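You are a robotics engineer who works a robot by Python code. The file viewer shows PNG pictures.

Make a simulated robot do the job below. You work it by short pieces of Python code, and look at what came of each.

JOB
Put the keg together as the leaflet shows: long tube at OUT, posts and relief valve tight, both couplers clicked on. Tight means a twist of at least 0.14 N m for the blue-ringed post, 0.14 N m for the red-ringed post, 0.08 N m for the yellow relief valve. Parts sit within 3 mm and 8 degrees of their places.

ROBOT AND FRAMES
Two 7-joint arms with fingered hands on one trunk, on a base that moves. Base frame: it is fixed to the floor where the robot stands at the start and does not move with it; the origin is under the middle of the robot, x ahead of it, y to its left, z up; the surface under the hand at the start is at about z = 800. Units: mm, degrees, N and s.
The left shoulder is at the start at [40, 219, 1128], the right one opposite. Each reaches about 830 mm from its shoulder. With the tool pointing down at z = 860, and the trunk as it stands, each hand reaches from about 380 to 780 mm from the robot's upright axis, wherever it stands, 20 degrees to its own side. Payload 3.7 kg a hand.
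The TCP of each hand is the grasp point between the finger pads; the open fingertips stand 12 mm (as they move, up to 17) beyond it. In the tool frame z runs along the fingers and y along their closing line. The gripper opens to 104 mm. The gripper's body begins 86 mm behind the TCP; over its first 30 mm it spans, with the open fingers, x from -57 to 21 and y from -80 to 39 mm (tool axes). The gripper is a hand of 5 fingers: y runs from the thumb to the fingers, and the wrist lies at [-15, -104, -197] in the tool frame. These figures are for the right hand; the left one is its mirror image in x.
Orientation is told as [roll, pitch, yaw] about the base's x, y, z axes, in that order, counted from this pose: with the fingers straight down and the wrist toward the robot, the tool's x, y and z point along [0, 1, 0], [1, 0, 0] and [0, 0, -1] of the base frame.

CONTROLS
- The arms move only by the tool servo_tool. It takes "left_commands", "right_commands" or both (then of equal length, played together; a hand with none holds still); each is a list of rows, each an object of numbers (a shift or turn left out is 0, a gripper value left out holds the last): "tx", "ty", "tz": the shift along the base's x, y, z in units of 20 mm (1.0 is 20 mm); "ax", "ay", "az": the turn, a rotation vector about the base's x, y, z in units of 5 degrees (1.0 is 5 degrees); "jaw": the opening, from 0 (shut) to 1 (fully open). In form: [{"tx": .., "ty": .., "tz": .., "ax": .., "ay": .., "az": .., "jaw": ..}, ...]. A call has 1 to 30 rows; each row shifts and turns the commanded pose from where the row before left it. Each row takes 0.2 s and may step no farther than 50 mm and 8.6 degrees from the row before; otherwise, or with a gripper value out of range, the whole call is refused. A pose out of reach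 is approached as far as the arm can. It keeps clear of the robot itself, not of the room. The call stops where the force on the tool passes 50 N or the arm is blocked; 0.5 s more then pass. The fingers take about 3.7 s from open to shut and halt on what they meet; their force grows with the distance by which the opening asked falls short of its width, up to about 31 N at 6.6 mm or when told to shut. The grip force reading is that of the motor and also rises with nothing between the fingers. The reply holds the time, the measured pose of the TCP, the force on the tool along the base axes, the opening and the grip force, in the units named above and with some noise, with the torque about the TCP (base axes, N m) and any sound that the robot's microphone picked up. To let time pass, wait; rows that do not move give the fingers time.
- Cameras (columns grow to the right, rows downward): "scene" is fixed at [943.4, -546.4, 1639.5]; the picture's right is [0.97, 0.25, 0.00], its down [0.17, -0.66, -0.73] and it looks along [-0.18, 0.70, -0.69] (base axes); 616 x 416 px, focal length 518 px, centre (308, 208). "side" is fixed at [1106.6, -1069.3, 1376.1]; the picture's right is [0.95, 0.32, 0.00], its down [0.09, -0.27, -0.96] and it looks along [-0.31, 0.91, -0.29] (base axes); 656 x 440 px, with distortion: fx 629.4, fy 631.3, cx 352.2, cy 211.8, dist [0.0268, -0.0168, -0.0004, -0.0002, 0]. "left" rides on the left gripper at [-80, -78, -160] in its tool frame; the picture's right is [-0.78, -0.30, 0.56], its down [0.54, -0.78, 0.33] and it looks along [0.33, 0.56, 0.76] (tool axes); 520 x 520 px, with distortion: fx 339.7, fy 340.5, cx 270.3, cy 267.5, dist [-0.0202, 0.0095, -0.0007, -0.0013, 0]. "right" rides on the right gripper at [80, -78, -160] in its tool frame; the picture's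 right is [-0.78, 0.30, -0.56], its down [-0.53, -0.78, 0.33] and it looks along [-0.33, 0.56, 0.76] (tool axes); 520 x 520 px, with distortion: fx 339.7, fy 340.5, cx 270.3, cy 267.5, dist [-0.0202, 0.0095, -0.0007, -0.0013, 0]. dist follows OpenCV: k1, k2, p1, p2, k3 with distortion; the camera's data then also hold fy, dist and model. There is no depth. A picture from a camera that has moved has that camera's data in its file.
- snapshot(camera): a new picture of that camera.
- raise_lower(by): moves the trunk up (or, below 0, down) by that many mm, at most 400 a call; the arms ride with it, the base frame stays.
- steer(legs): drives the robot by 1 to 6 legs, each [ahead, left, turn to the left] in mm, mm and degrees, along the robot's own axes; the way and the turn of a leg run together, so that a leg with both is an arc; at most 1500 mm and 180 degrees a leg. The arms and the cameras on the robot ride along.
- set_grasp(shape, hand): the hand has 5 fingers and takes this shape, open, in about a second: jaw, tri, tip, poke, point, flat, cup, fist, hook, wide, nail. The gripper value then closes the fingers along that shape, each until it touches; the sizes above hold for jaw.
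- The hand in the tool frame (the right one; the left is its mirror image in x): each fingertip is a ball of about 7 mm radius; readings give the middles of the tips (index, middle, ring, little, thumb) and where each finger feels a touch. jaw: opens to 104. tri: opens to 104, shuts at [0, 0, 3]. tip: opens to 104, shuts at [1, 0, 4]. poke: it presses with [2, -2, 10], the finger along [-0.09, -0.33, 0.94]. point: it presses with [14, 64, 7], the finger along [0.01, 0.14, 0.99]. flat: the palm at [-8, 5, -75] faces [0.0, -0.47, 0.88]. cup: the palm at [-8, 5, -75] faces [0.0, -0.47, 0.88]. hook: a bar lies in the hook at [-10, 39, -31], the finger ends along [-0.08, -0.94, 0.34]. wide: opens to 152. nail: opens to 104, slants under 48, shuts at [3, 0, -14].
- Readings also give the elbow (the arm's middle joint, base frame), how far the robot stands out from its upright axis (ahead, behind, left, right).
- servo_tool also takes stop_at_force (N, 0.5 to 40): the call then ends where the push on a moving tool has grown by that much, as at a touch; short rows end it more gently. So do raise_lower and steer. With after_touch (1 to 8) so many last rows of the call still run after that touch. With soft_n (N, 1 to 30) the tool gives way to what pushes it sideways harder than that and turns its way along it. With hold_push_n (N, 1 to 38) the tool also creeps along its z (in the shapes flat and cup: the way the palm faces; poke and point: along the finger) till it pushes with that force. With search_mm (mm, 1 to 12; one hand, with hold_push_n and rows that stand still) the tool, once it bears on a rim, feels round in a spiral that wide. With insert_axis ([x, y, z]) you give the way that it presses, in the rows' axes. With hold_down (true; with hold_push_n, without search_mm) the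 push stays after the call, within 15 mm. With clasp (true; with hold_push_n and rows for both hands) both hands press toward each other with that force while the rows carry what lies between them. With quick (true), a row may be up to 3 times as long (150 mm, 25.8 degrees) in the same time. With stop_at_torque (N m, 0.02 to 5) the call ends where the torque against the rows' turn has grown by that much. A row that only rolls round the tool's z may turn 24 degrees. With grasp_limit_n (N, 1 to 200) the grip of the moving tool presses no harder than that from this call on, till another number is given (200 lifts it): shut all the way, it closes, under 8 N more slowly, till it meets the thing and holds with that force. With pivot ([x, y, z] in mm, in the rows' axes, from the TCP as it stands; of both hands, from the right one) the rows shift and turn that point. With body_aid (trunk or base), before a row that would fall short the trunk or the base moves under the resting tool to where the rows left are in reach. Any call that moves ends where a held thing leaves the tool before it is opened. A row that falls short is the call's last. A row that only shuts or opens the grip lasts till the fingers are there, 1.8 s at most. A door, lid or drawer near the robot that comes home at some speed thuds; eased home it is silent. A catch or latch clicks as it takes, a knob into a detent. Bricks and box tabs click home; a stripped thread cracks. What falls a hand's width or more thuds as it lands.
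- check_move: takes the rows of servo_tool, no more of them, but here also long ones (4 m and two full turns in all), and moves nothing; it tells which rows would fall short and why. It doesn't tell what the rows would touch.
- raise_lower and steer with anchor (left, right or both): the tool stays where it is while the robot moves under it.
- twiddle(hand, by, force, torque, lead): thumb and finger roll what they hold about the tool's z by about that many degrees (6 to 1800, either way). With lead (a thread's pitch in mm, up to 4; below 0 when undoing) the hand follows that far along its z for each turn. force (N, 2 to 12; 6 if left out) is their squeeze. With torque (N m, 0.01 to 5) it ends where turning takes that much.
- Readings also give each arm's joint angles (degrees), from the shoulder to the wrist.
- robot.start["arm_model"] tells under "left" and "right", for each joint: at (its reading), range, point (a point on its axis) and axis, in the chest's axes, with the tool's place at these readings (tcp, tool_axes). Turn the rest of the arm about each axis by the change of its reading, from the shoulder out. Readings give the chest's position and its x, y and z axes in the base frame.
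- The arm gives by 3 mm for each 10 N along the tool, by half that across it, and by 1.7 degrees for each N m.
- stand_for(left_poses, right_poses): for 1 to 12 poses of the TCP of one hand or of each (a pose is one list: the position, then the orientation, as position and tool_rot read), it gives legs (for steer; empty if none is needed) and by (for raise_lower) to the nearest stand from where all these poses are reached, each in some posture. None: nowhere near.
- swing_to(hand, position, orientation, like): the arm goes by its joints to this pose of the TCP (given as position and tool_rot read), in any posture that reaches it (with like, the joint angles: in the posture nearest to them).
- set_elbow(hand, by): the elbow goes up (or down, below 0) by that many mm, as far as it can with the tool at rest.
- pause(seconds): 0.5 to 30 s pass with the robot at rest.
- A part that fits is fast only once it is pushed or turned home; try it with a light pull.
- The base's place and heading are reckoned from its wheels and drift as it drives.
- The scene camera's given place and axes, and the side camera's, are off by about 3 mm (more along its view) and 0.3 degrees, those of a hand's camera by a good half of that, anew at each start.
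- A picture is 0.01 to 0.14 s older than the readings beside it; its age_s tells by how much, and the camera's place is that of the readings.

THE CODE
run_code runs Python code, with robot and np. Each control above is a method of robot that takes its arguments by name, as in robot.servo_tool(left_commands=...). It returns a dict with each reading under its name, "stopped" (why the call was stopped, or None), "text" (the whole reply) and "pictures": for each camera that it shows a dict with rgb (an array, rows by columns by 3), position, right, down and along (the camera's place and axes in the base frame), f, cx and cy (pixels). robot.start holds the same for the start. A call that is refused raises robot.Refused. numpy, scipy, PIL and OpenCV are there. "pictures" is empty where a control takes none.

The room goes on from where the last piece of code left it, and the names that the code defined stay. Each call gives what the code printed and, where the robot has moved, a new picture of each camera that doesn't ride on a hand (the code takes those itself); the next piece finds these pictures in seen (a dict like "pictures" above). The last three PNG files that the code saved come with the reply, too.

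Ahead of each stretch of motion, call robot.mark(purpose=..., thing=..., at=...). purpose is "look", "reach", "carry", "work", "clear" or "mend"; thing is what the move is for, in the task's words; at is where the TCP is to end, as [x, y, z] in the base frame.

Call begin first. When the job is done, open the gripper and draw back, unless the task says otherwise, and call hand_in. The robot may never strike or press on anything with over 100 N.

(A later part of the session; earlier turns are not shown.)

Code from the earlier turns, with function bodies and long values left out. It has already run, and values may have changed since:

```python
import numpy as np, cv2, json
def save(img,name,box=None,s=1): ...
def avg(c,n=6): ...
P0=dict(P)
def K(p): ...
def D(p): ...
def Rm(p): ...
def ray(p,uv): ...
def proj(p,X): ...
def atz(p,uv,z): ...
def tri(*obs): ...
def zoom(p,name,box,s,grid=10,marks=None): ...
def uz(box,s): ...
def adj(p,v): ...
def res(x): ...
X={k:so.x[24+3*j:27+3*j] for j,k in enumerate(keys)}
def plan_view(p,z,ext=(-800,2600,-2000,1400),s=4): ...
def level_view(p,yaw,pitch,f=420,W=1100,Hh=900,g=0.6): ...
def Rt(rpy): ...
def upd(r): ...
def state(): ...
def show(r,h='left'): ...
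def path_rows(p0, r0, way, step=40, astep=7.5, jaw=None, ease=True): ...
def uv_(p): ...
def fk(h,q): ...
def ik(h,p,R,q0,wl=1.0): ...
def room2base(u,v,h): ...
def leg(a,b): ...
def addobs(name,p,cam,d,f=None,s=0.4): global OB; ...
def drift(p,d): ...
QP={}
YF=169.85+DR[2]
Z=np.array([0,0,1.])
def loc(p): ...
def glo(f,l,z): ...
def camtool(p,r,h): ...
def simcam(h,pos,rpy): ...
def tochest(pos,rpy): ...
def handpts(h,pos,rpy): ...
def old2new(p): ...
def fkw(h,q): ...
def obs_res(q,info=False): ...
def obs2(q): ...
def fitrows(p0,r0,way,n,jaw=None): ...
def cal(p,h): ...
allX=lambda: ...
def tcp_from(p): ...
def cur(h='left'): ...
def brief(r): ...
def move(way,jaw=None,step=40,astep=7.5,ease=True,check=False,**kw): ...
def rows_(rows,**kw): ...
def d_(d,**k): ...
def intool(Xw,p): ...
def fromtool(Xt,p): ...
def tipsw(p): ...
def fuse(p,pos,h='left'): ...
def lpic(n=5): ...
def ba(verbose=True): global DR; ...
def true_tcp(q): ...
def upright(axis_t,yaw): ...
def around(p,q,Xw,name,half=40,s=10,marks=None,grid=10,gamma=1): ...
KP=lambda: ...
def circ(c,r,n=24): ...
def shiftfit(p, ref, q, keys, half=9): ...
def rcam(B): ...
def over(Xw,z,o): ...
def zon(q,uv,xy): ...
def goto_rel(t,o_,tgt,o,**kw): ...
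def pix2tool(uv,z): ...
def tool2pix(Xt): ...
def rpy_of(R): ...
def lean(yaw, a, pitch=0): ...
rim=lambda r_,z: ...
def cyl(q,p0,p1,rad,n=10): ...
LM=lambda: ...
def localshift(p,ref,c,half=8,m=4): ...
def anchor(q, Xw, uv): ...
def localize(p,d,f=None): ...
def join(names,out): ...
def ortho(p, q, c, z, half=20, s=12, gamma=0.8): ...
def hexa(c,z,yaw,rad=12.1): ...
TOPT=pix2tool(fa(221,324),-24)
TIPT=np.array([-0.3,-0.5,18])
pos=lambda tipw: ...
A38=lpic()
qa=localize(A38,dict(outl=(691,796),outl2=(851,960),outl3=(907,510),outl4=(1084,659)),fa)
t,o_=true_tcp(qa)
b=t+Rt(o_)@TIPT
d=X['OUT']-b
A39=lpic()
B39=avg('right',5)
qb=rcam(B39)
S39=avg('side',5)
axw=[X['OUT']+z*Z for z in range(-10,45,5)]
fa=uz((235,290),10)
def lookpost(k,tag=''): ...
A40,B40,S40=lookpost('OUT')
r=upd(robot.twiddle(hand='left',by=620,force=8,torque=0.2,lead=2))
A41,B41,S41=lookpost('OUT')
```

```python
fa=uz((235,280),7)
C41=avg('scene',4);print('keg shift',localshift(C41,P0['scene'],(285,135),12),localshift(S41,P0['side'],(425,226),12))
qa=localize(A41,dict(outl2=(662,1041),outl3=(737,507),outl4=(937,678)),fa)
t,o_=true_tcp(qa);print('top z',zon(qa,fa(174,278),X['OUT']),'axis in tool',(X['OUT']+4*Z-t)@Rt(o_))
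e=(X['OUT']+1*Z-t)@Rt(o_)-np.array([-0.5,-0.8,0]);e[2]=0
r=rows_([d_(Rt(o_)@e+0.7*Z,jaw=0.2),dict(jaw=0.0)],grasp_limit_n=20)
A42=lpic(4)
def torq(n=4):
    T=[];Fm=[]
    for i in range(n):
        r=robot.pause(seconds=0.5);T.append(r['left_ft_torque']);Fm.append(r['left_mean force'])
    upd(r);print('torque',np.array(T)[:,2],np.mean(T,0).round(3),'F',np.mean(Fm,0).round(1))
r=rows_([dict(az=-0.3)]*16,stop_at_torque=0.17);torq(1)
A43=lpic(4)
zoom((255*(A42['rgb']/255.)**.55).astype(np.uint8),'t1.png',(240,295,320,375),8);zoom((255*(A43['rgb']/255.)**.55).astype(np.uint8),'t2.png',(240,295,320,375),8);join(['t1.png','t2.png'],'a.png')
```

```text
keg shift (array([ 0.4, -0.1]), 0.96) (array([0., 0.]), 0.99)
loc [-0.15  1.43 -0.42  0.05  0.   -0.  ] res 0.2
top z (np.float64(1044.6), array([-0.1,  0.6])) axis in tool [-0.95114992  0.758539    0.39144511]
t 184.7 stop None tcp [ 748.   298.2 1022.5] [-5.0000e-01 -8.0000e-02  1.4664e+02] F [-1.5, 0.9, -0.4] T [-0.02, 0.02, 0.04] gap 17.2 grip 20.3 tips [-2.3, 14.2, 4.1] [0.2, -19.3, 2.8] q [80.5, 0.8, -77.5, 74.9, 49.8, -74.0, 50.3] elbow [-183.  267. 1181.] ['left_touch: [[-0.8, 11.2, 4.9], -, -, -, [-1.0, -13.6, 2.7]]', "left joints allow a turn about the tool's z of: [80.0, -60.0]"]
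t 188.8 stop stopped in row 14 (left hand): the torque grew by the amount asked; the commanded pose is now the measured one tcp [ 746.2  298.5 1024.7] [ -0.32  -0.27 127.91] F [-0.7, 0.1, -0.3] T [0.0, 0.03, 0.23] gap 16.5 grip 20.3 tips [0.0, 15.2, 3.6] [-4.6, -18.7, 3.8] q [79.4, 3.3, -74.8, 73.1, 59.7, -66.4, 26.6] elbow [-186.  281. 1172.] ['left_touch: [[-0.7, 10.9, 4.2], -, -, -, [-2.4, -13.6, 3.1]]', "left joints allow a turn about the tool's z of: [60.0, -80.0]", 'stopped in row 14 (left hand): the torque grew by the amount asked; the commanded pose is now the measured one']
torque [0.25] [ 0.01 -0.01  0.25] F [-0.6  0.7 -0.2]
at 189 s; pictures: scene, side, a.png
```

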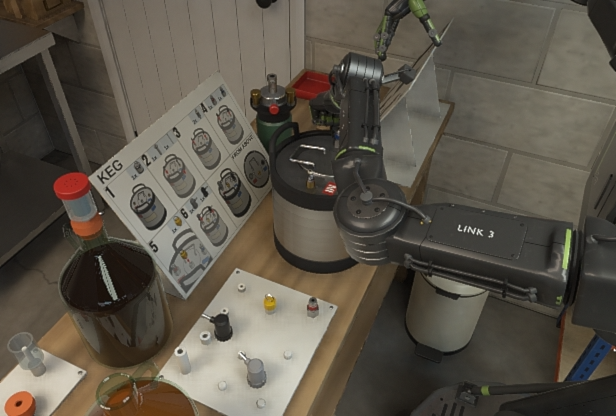

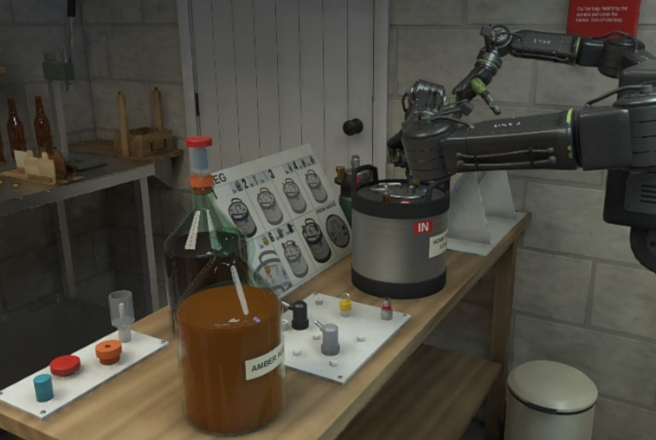

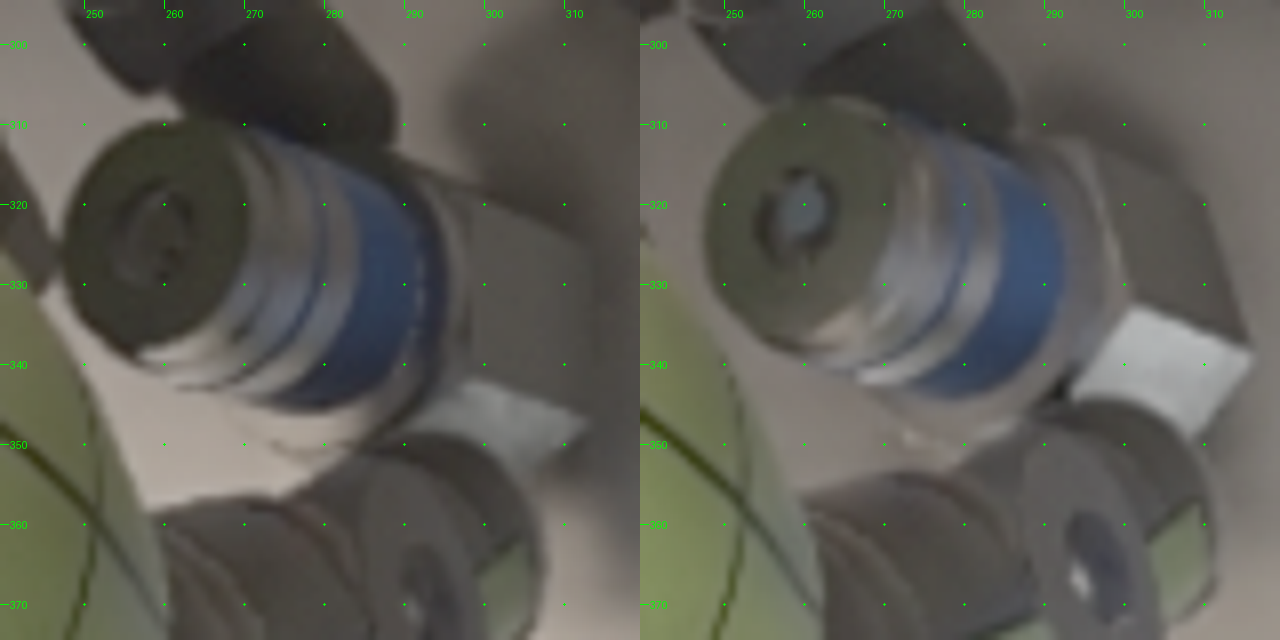

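```python
robot.mark(purpose='clear',thing='blue-ringed post',at=[747,298,1085])
r=rows_([dict(jaw=0.3)])
GX=np.array([-0.3,-0.8,0])
OR_=[0,0,YF-30]
robot.mark(purpose='reach',thing='red-ringed post',at=over(X['red'],825.5,OR_).round(1).tolist())
p,o=cur()
r=move([(p+50*Z,o),(glo(-8,40,1092),[0,0,YF-38]),(glo(-45,190,1070),OR_),(over(X['red'],960,OR_),OR_),(over(X['red'],872,OR_),OR_)],check=True,jaw=0.33)
A44=lpic()
fa=uz((200,240),4);zoom(A44,'a.png',(200,240,480,520),4,marks=proj(cal(A44,'left'),LM()))
fb=around(A44,cal(A44,'left'),X['red']-20*Z,'b.png',40,11,hexa(X['red'],825.5,YF-30,12.4)+hexa(X['red'],806.5,YF-30,12.4)+[X['red']])
```

```text
t 190.6 stop None tcp [ 746.9  298.1 1022.9] [ -0.4   -0.15 127.56] F [0.4, -0.2, 0.0] T [0.02, -0.02, 0.0] gap 31.0 grip 0.1 tips [-0.5, 23.2, 3.5] [-0.2, -23.9, 3.7] q [79.4, 3.4, -74.8, 72.9, 60.0, -66.3, 26.1] elbow [-186.  281. 1172.] ['left_mean force: [-0.02, 0.17, 0.16]', "left joints allow a turn about the tool's z of: [60.0, -80.0]"]
aim [777.6  20.6 872. ] 15 t 194.5 stop None tcp [777.1  20.2 872.9] [ 1.8000e-01 -1.1000e-01  1.4188e+02] F [0.5, -0.3, -0.3] T [-0.02, 0.02, 0.02] gap 33.4 grip 0.0 tips [0.3, 24.3, 4.0] [-0.1, -24.6, 3.1] q [53.6, 49.1, -74.1, 110.1, 42.0, -55.2, 37.8] elbow [-312.  517. 1097.] ["left joints allow a turn about the tool's z of: [190.0, -140.0]"]
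at 195 s; pictures: scene, side, a.png, b.png
```

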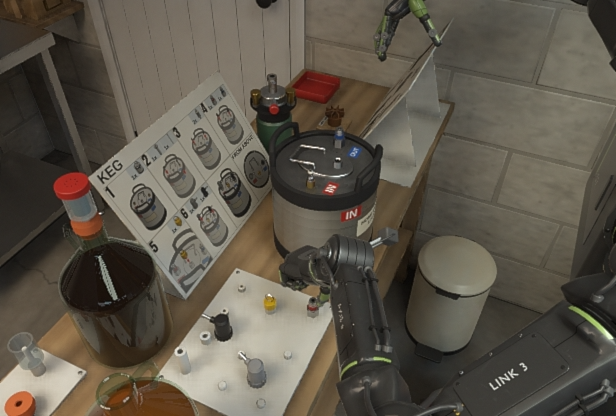

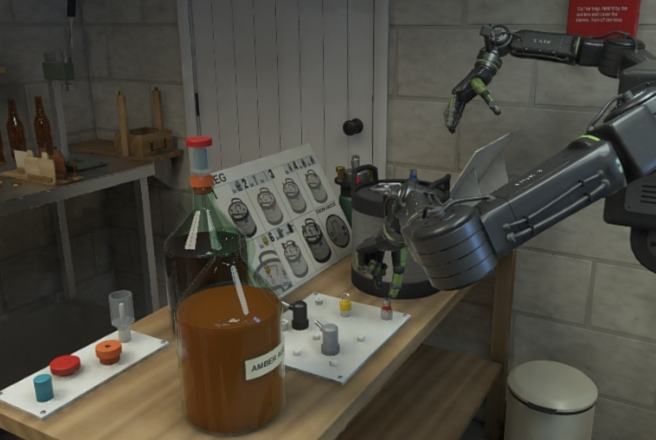

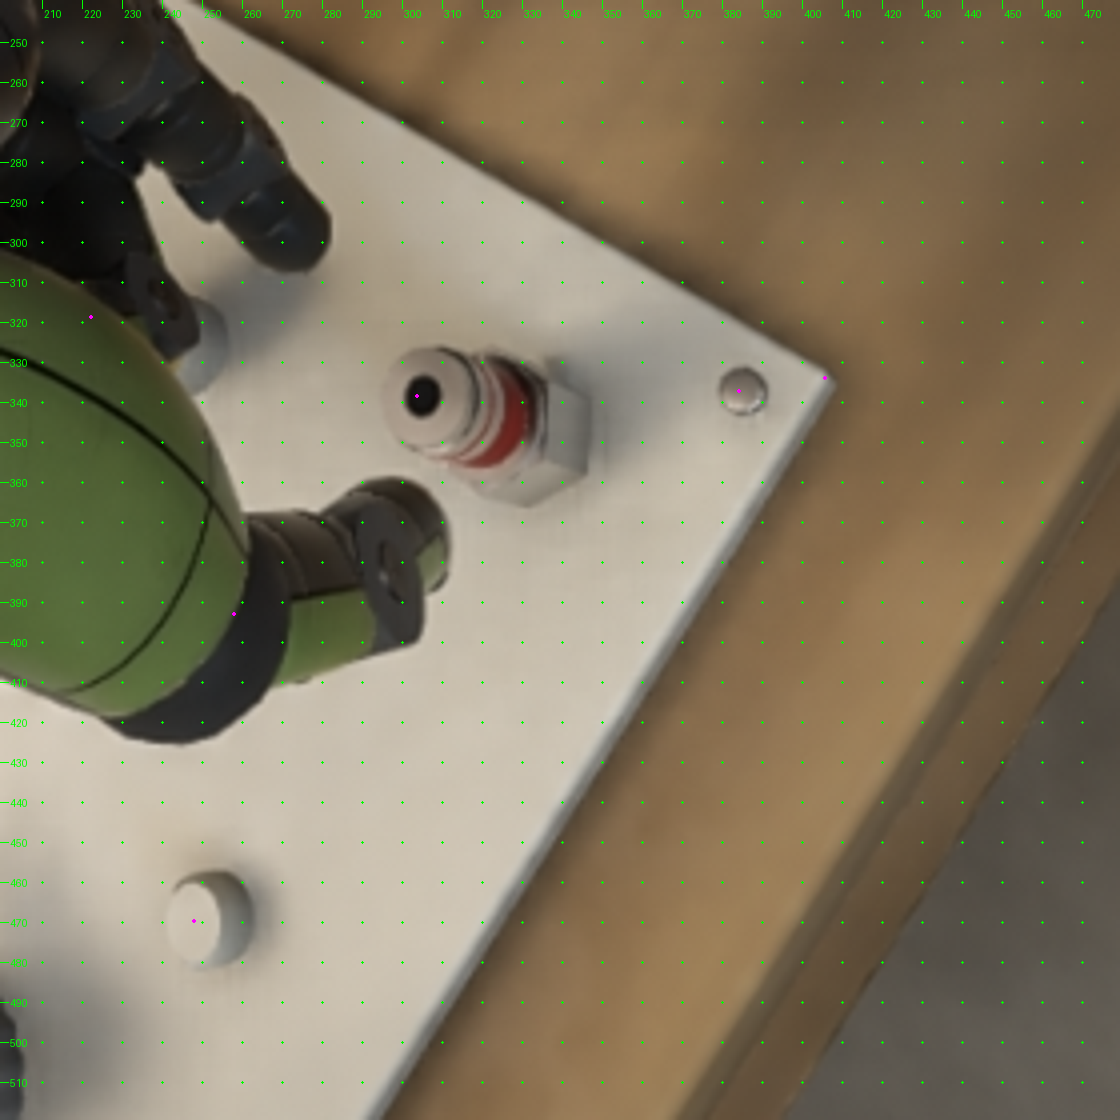

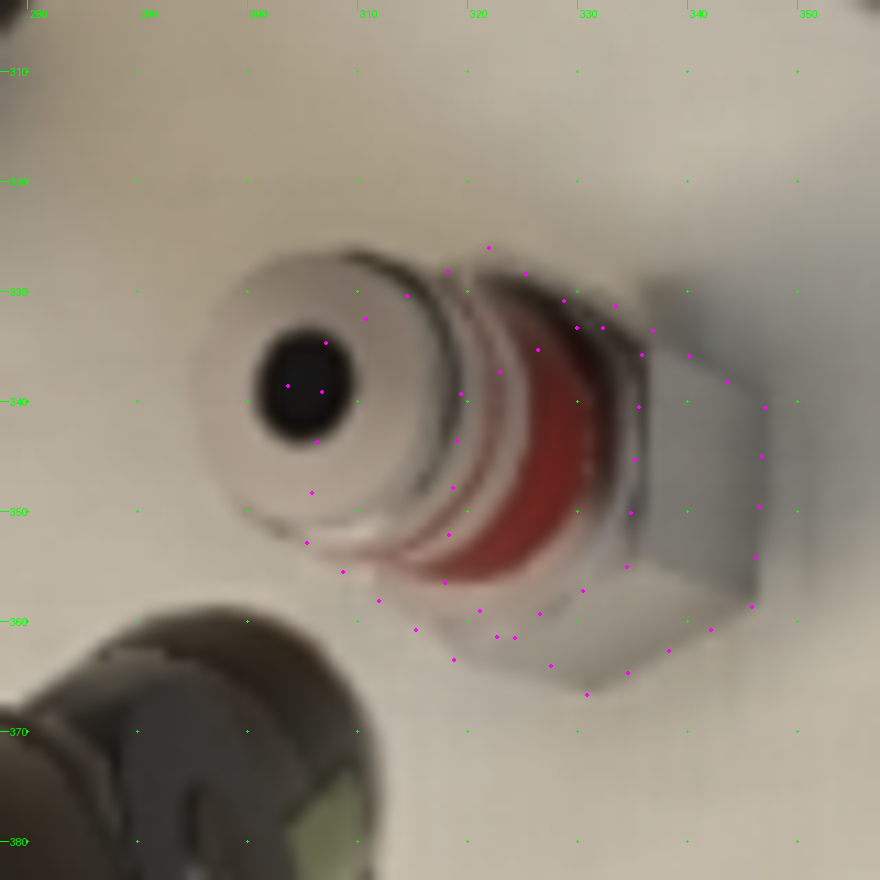

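```python
qa=localize(A44,dict(red=(423,396),s2=(743,391),k1=(194,922)),fa)
t,o_=true_tcp(qa);print(t)
r=goto_rel(t,o_,over(X['red'],825.5,OR_),OR_,step=15,jaw=0.3)
r=rows_([dict(jaw=0.0)]*2,grasp_limit_n=8)
robot.mark(purpose='carry',thing='red-ringed post to IN',at=(X['IN']+9*Z).round(1).tolist())
assert r['left_grasp_force']>2 and r['left_finger_gap']>12
r=rows_([d_([0,0,z]) for z in [3,7,12,16,16,10]])
A45=lpic(5)
axt=[GX+[0,0,z] for z in [-23,-10,0,10,19]]
fa=uz((235,290),10);zoom((255*(A45['rgb']/255.)**.7).astype(np.uint8),'a.png',(235,290,325,380),10,marks=list(tool2pix(axt))+list(tool2pix(hexa(GX,19,90,12.4)+hexa(GX,0,90,12.4))))
```

```text
loc [-0.5   0.16  0.52 -0.    0.01  0.03] res 0.7
[776.351298    19.49746719 873.33151193]
t 195.9 stop None tcp [779.3  21.9 825.3] [-8.0000e-02  2.8000e-01  1.4194e+02] F [0.7, 0.1, -0.4] T [-0.02, 0.03, -0.01] gap 31.5 grip 0.1 tips [-0.1, 22.0, 3.5] [0.0, -23.9, 2.4] q [49.7, 46.8, -76.8, 104.6, 37.3, -49.4, 38.8] elbow [-311.  504. 1083.] ["left joints allow a turn about the tool's z of: [180.0, -150.0]"]
t 197.4 stop None tcp [779.3  21.7 825.5] [-5.0000e-02  2.6000e-01  1.4195e+02] F [0.5, -0.9, -0.1] T [0.02, -0.01, 0.0] gap 20.9 grip 7.5 tips [-1.5, 18.2, 2.9] [0.9, -17.7, 2.6] q [49.7, 46.8, -76.8, 104.6, 37.2, -49.5, 38.8] elbow [-311.  504. 1083.] ['left_mean force: [-0.13, -0.07, -0.03]', 'left_touch: [[-0.2, 13.8, 3.6], -, -, -, [0.1, -11.6, 3.3]]', "left joints allow a turn about the tool's z of: [180.0, -150.0]"]
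t 199.2 stop None tcp [778.3  21.6 888.3] [-1.4000e-01  1.7000e-01  1.4252e+02] F [0.1, -0.3, 0.3] T [-0.04, -0.02, -0.02] gap 20.9 grip 8.1 tips [0.1, 18.0, 3.7] [0.9, -17.7, 2.6] q [55.1, 49.2, -73.6, 111.5, 43.5, -57.3, 38.6] elbow [-306.  514. 1105.] ['left_touch: [[0.1, 12.8, 4.1], -, -, -, [-0.4, -11.1, 3.1]]', "left joints allow a turn about the tool's z of: [190.0, -140.0]"]
at 199 s; pictures: scene, side, a.png
```

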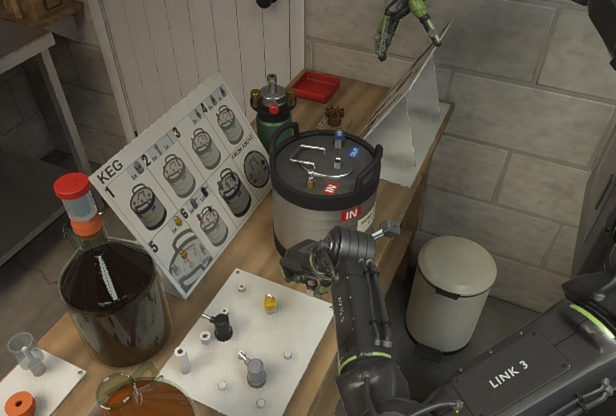

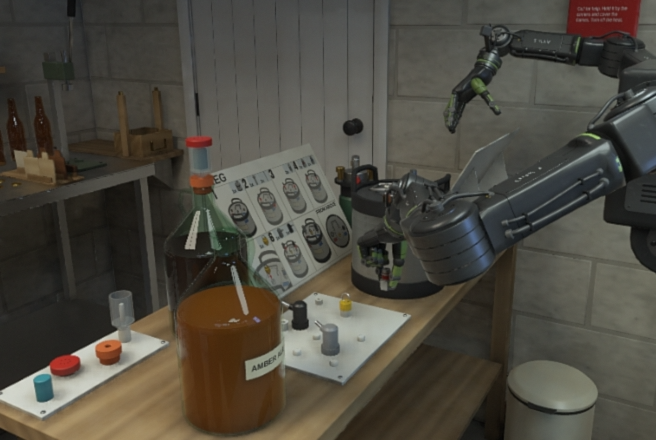

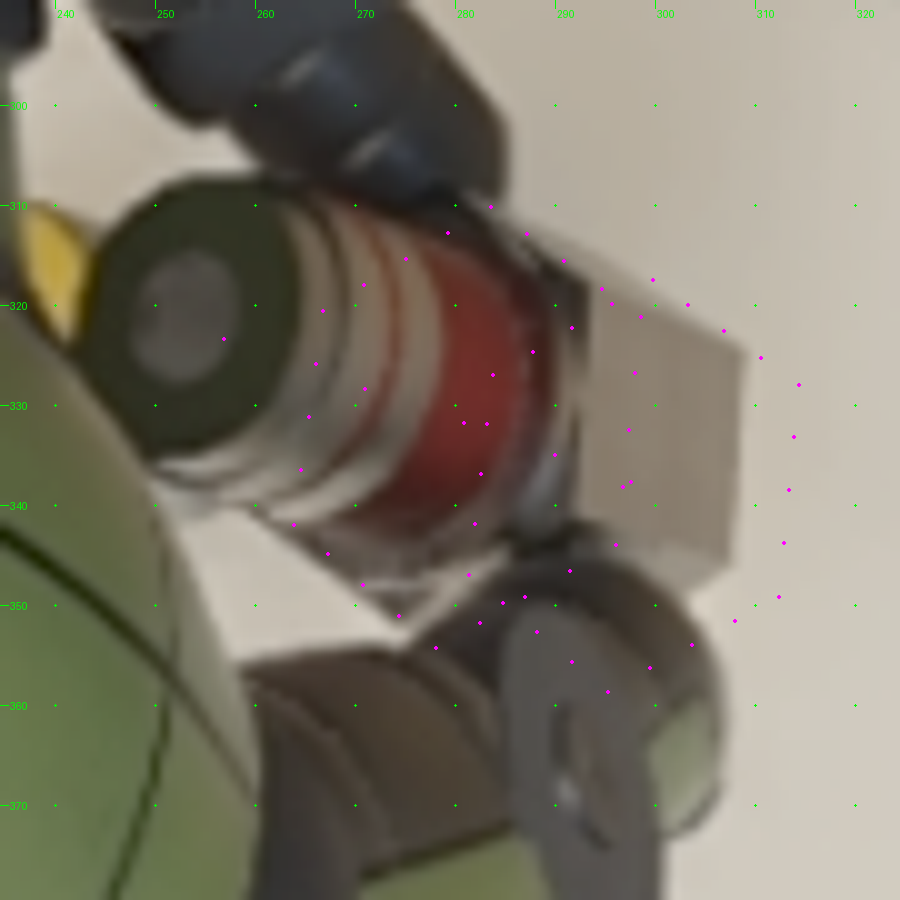

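```python
TOPT=pix2tool(fa(183,318),-24);TIPT=pix2tool(tool2pix(np.array([-0.3,-0.5,18]))+[-3.3,-2.05],18);print(TOPT,TIPT)
o=upright(TIPT-TOPT,YF-25);pos=lambda tipw:np.array(tipw)-Rt(o)@TIPT
r=move([(glo(-52,190,1020),[0,0,YF-28]),(glo(-15,110,1088),o),(pos(X['IN']+32*Z),o)],step=36,check=True)
A46=lpic();B46=avg('right',5);qb=rcam(B46);S46=avg('side',5)
axw=[fromtool(TOPT+(TIPT-TOPT)*k,A46) for k in np.linspace(0,1,5)]
fa=uz((240,295),7);zoom((255*(A46['rgb']/255.)**.6).astype(np.uint8),'a.png',(240,295,420,435),7,marks=proj(cal(A46,'left'),KP()+[X['inl3']]+axw+circ(X['IN']-14*Z,8.5)))
fb=around(B46,qb,X['IN']+25*Z,'b.png',34,12,axw+circ(axw[-1],12.5)+circ(X['INf'],7),gamma=.5)
```

```text
[  1.07624526   0.9485785  -24.        ] [ 1.27108296  1.71883167 18.        ]
aim [ 731.9  159.8 1068.9] 10 t 201.7 stop None tcp [ 732.   159.8 1067.5] [2.0000e-02 9.3000e-01 1.4677e+02] F [-0.1, -0.5, -0.4] T [0.0, 0.03, 0.01] gap 20.9 grip 7.9 tips [0.1, 18.0, 3.7] [0.9, -17.7, 2.6] q [81.6, 22.9, -70.5, 94.5, 57.8, -80.6, 44.2] elbow [-196.  390. 1182.] ['left_touch: [[-0.3, 13.7, 4.1], -, -, -, [0.2, -11.9, 3.1]]', "left joints allow a turn about the tool's z of: [110.0, -120.0]"]
right shift [-0.2 -0.1] 5
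at 202 s; pictures: scene, side, a.png, b.png
```

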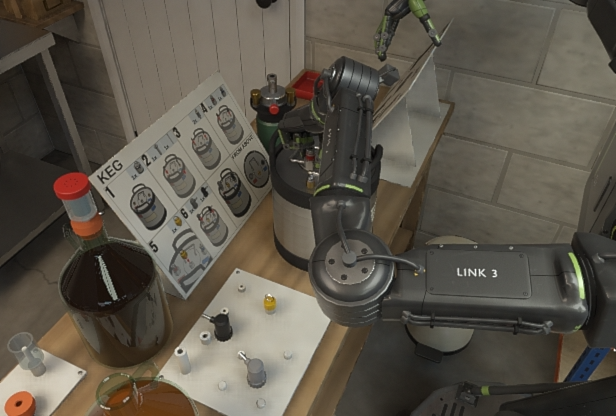

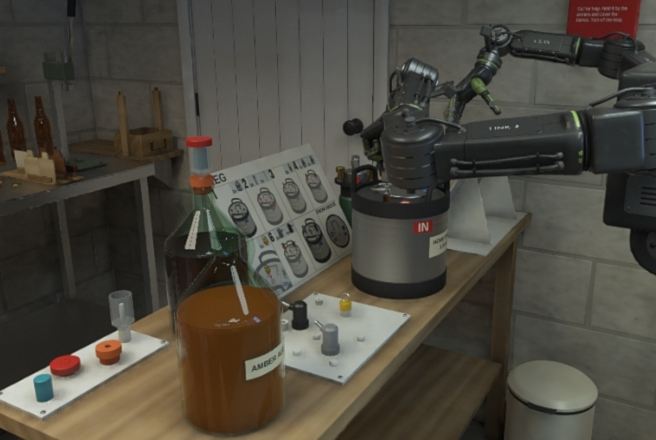

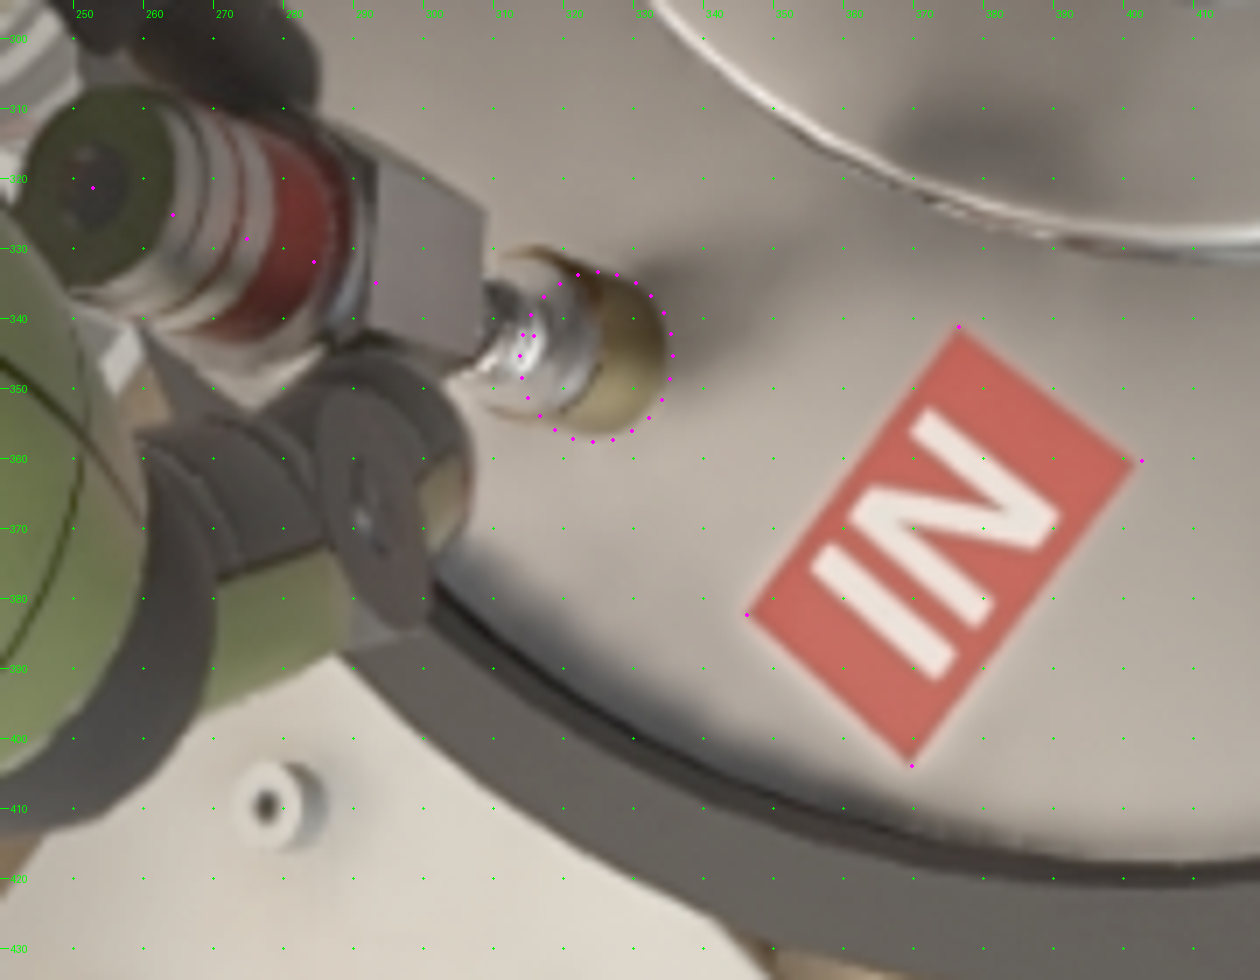

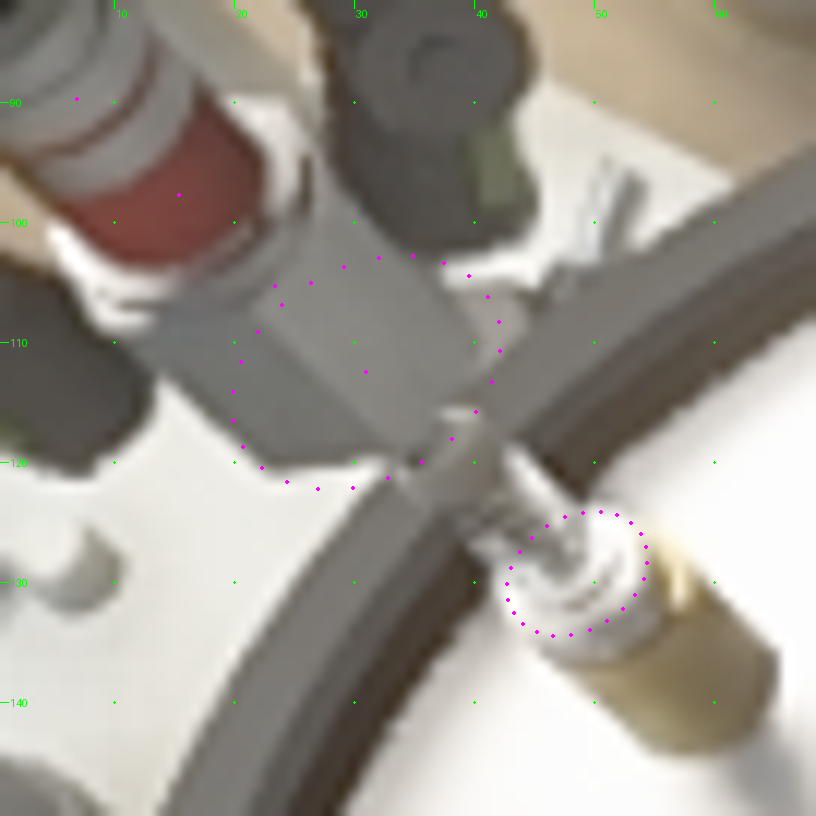

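```python
qa=localize(A46,dict(inl1=(959,326),inl2=(1137,462),inl3=(909,764),inl4=(745,614)),fa)
qa=anchor(qa,X['IN']-14*Z,fa(593,352))
t,o_=true_tcp(qa);b=t+Rt(o_)@TIPT;d=X['IN']-b;print(t,d)
d[2]=0;assert np.linalg.norm(d)<3
r=rows_([d_(d-3*Z)]+[d_(-5*Z)]*5+[d_(-2.5*Z)]*7,stop_at_force=3);print(r['left_position'])
A47,B47,S47=lookpost('IN')
```

```text
loc [ 0.14 -0.01 -0.23  0.   -0.    0.01] res 0.3
[ 732.43852272  159.6919709  1067.57750554] [ -0.41239905   0.14420603 -30.67580955]
t 205.0 stop stopped in row 13 (left hand): the force on the tool changed by as much as was asked; the commanded pose now lies on the row's line, as far along as the tool got tcp [ 732.9  160.8 1028.4] [-7.0000e-02  9.3000e-01  1.4693e+02] F [0.3, -0.8, 1.6] T [0.03, 0.03, 0.0] gap 21.3 grip 8.0 tips [0.1, 18.0, 3.7] [0.9, -17.7, 2.6] q [77.2, 23.3, -72.3, 94.9, 53.7, -77.2, 45.0] elbow [-203.  390. 1163.] ['left_touch: [[0.9, 13.3, 4.2], -, -, -, [0.2, -11.2, 3.3]]', "left joints allow a turn about the tool's z of: [110.0, -130.0]", "stopped in row 13 (left hand): the force on the tool changed by as much as was asked; the commanded pose now lies on the row's line, as far along as the tool got"]
[731.7, 160.8, 1025.3]
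right shift [-0.9  0. ] 3
at 205 s; pictures: scene, side, a.png, b.png
```

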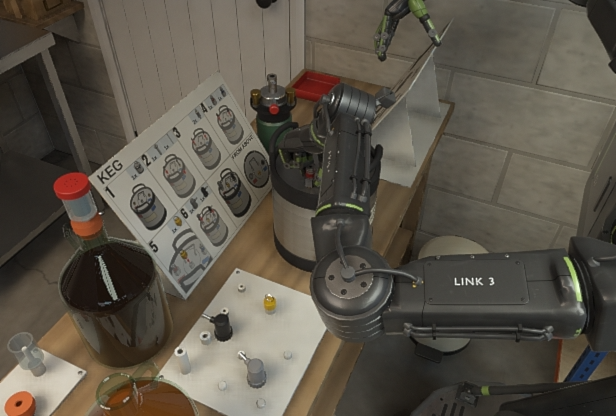

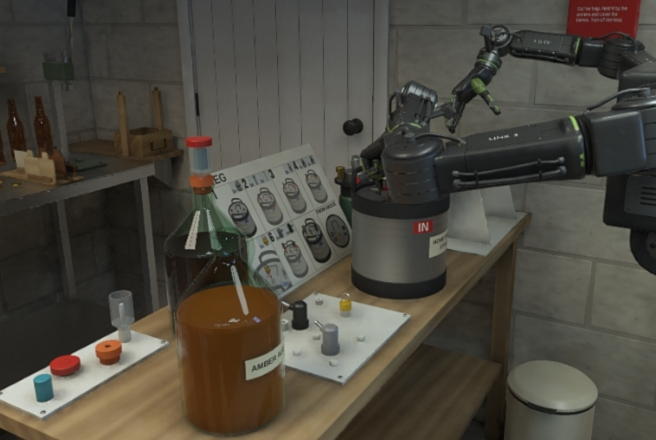

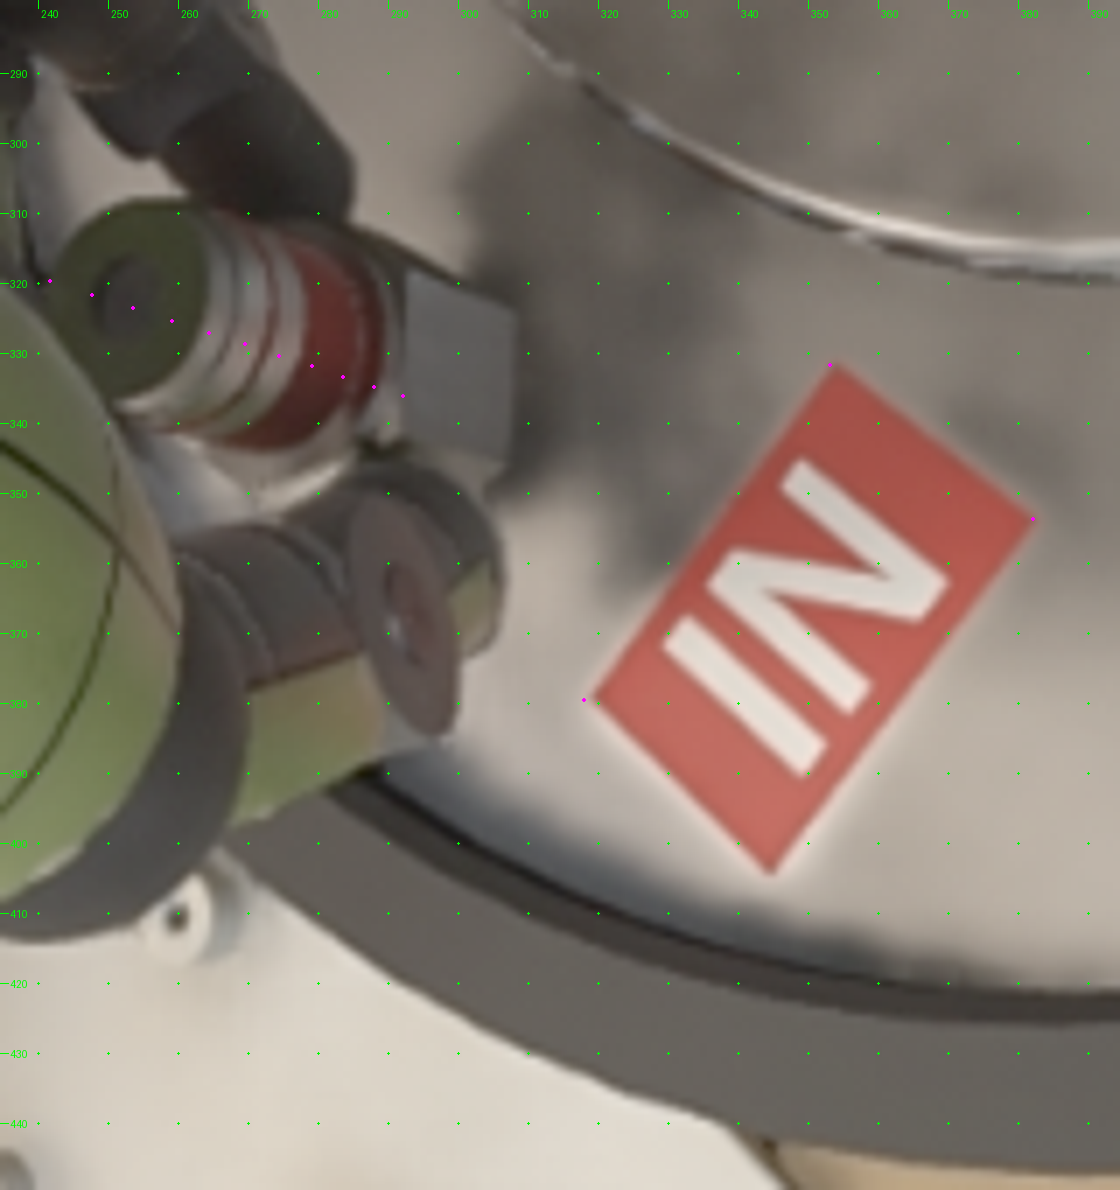

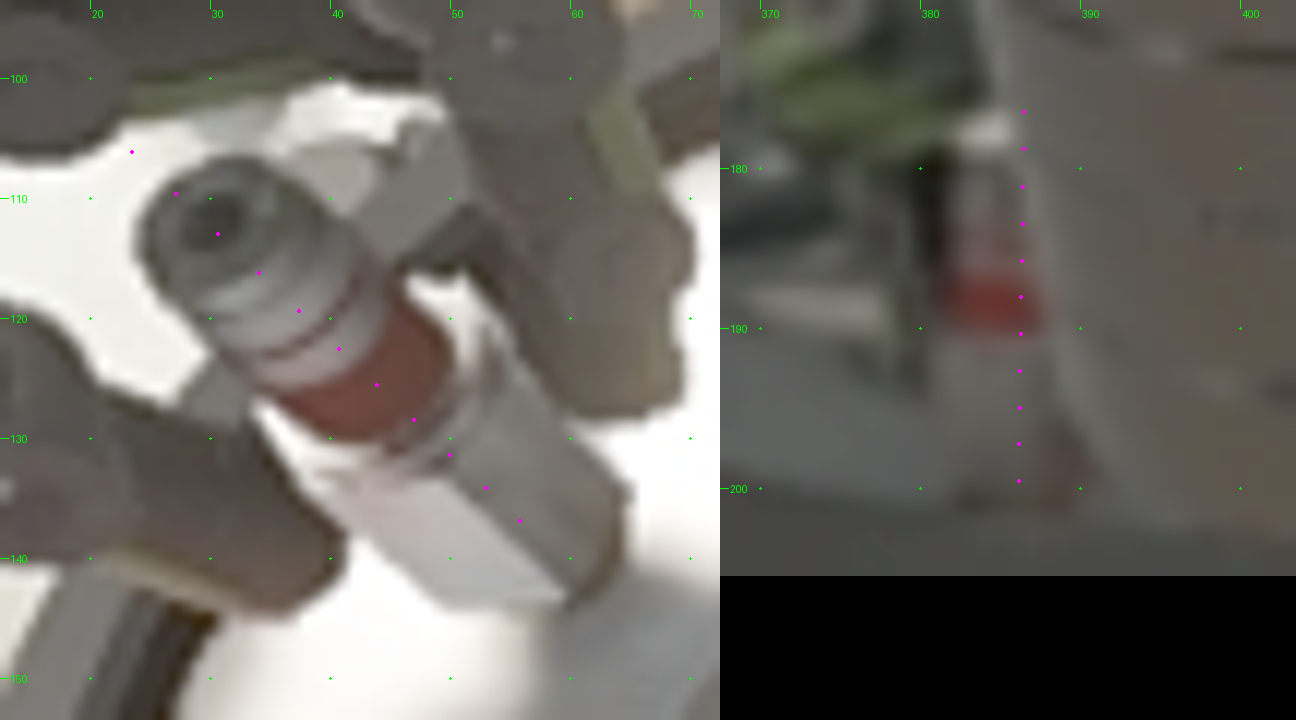

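```python
robot.mark(purpose='work',thing='screw on the red-ringed post',at=[732,160.5,1023])
r=upd(robot.twiddle(hand='left',by=950,force=8,torque=0.21,lead=2));brief(r);print(r['left_position'])
A48,B48,S48=lookpost('IN')
```

```text
t 298.4 stop it turns too hard, or the strokes slip, at about 0.03 N m tcp [ 736.5  170.3 1023.5] [1.2000e-01 8.6000e-01 1.6724e+02] F [0.4, -0.9, 0.3] T [0.02, 0.0, -0.01] gap 42.4 grip 0.0 tips [-0.4, 28.2, 4.2] [-0.4, -28.7, 2.8] q [76.4, 16.7, -72.2, 94.3, 43.5, -90.7, 66.4] elbow [-196.  356. 1153.] ['fingers rolled: 941.0', 'strokes: 26', 'stopped: it turns too hard, or the strokes slip, at about 0.03 N m']
[736.1, 171.5, 1024.5]
numpy/_core/fromnumeric.py:3860: RuntimeWarning: Mean of empty slice.
  return _methods._mean(a, axis=axis, dtype=dtype,
numpy/_core/_methods.py:144: RuntimeWarning: invalid value encountered in scalar divide
  ret = ret.dtype.type(ret / rcount)
Traceback (most recent call last):
  File "code81", line 4, in <module>
    A48,B48,S48=lookpost('IN')
                ~~~~~~~~^^^^^^
  File "code74", line 5, in lookpost
    A=lpic();B=avg('right',5);qb=rcam(B);S=avg('side',5)
                                 ~~~~^^^
  File "code32", line 18, in rcam
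    s,n=shiftfit(B,B2,QP['B2'],['outl','outl2','outl3','outl4','inl1','inl2','inl4'],7);q=dict(QP['B2']);q['cx']+=s[0];q['cy']+=s[1];print('right shift',s,n);return q
                                                                                                                  ~^^^
IndexError: invalid index to scalar variable.
at 298 s; pictures: scene, side
```

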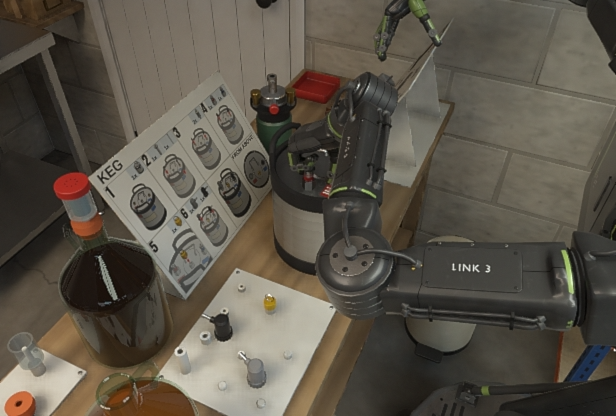

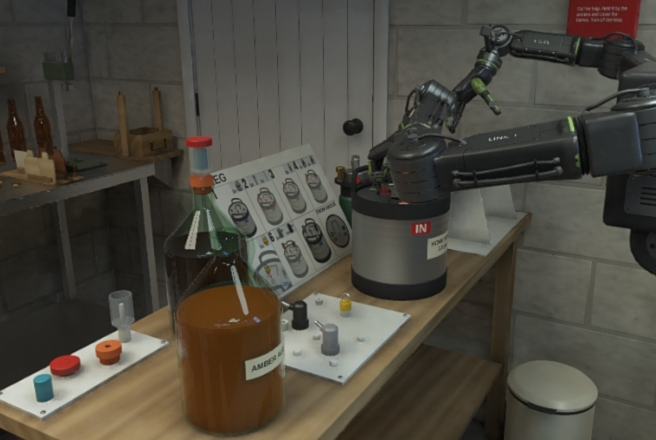

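```python
import inspect
A60=lpic();B60=avg('right',6);S60=avg('side',6);C60=avg('scene',6)
save(A60,'t1.png',s=1.6);save(B60,'t2.png',s=1.6);join(['t1.png','t2.png'],'a.png')
save(S60,'b.png',s=2);save(C60,'c.png',s=2)
```

```text
at 298 s; pictures: a.png, b.png, c.png
```

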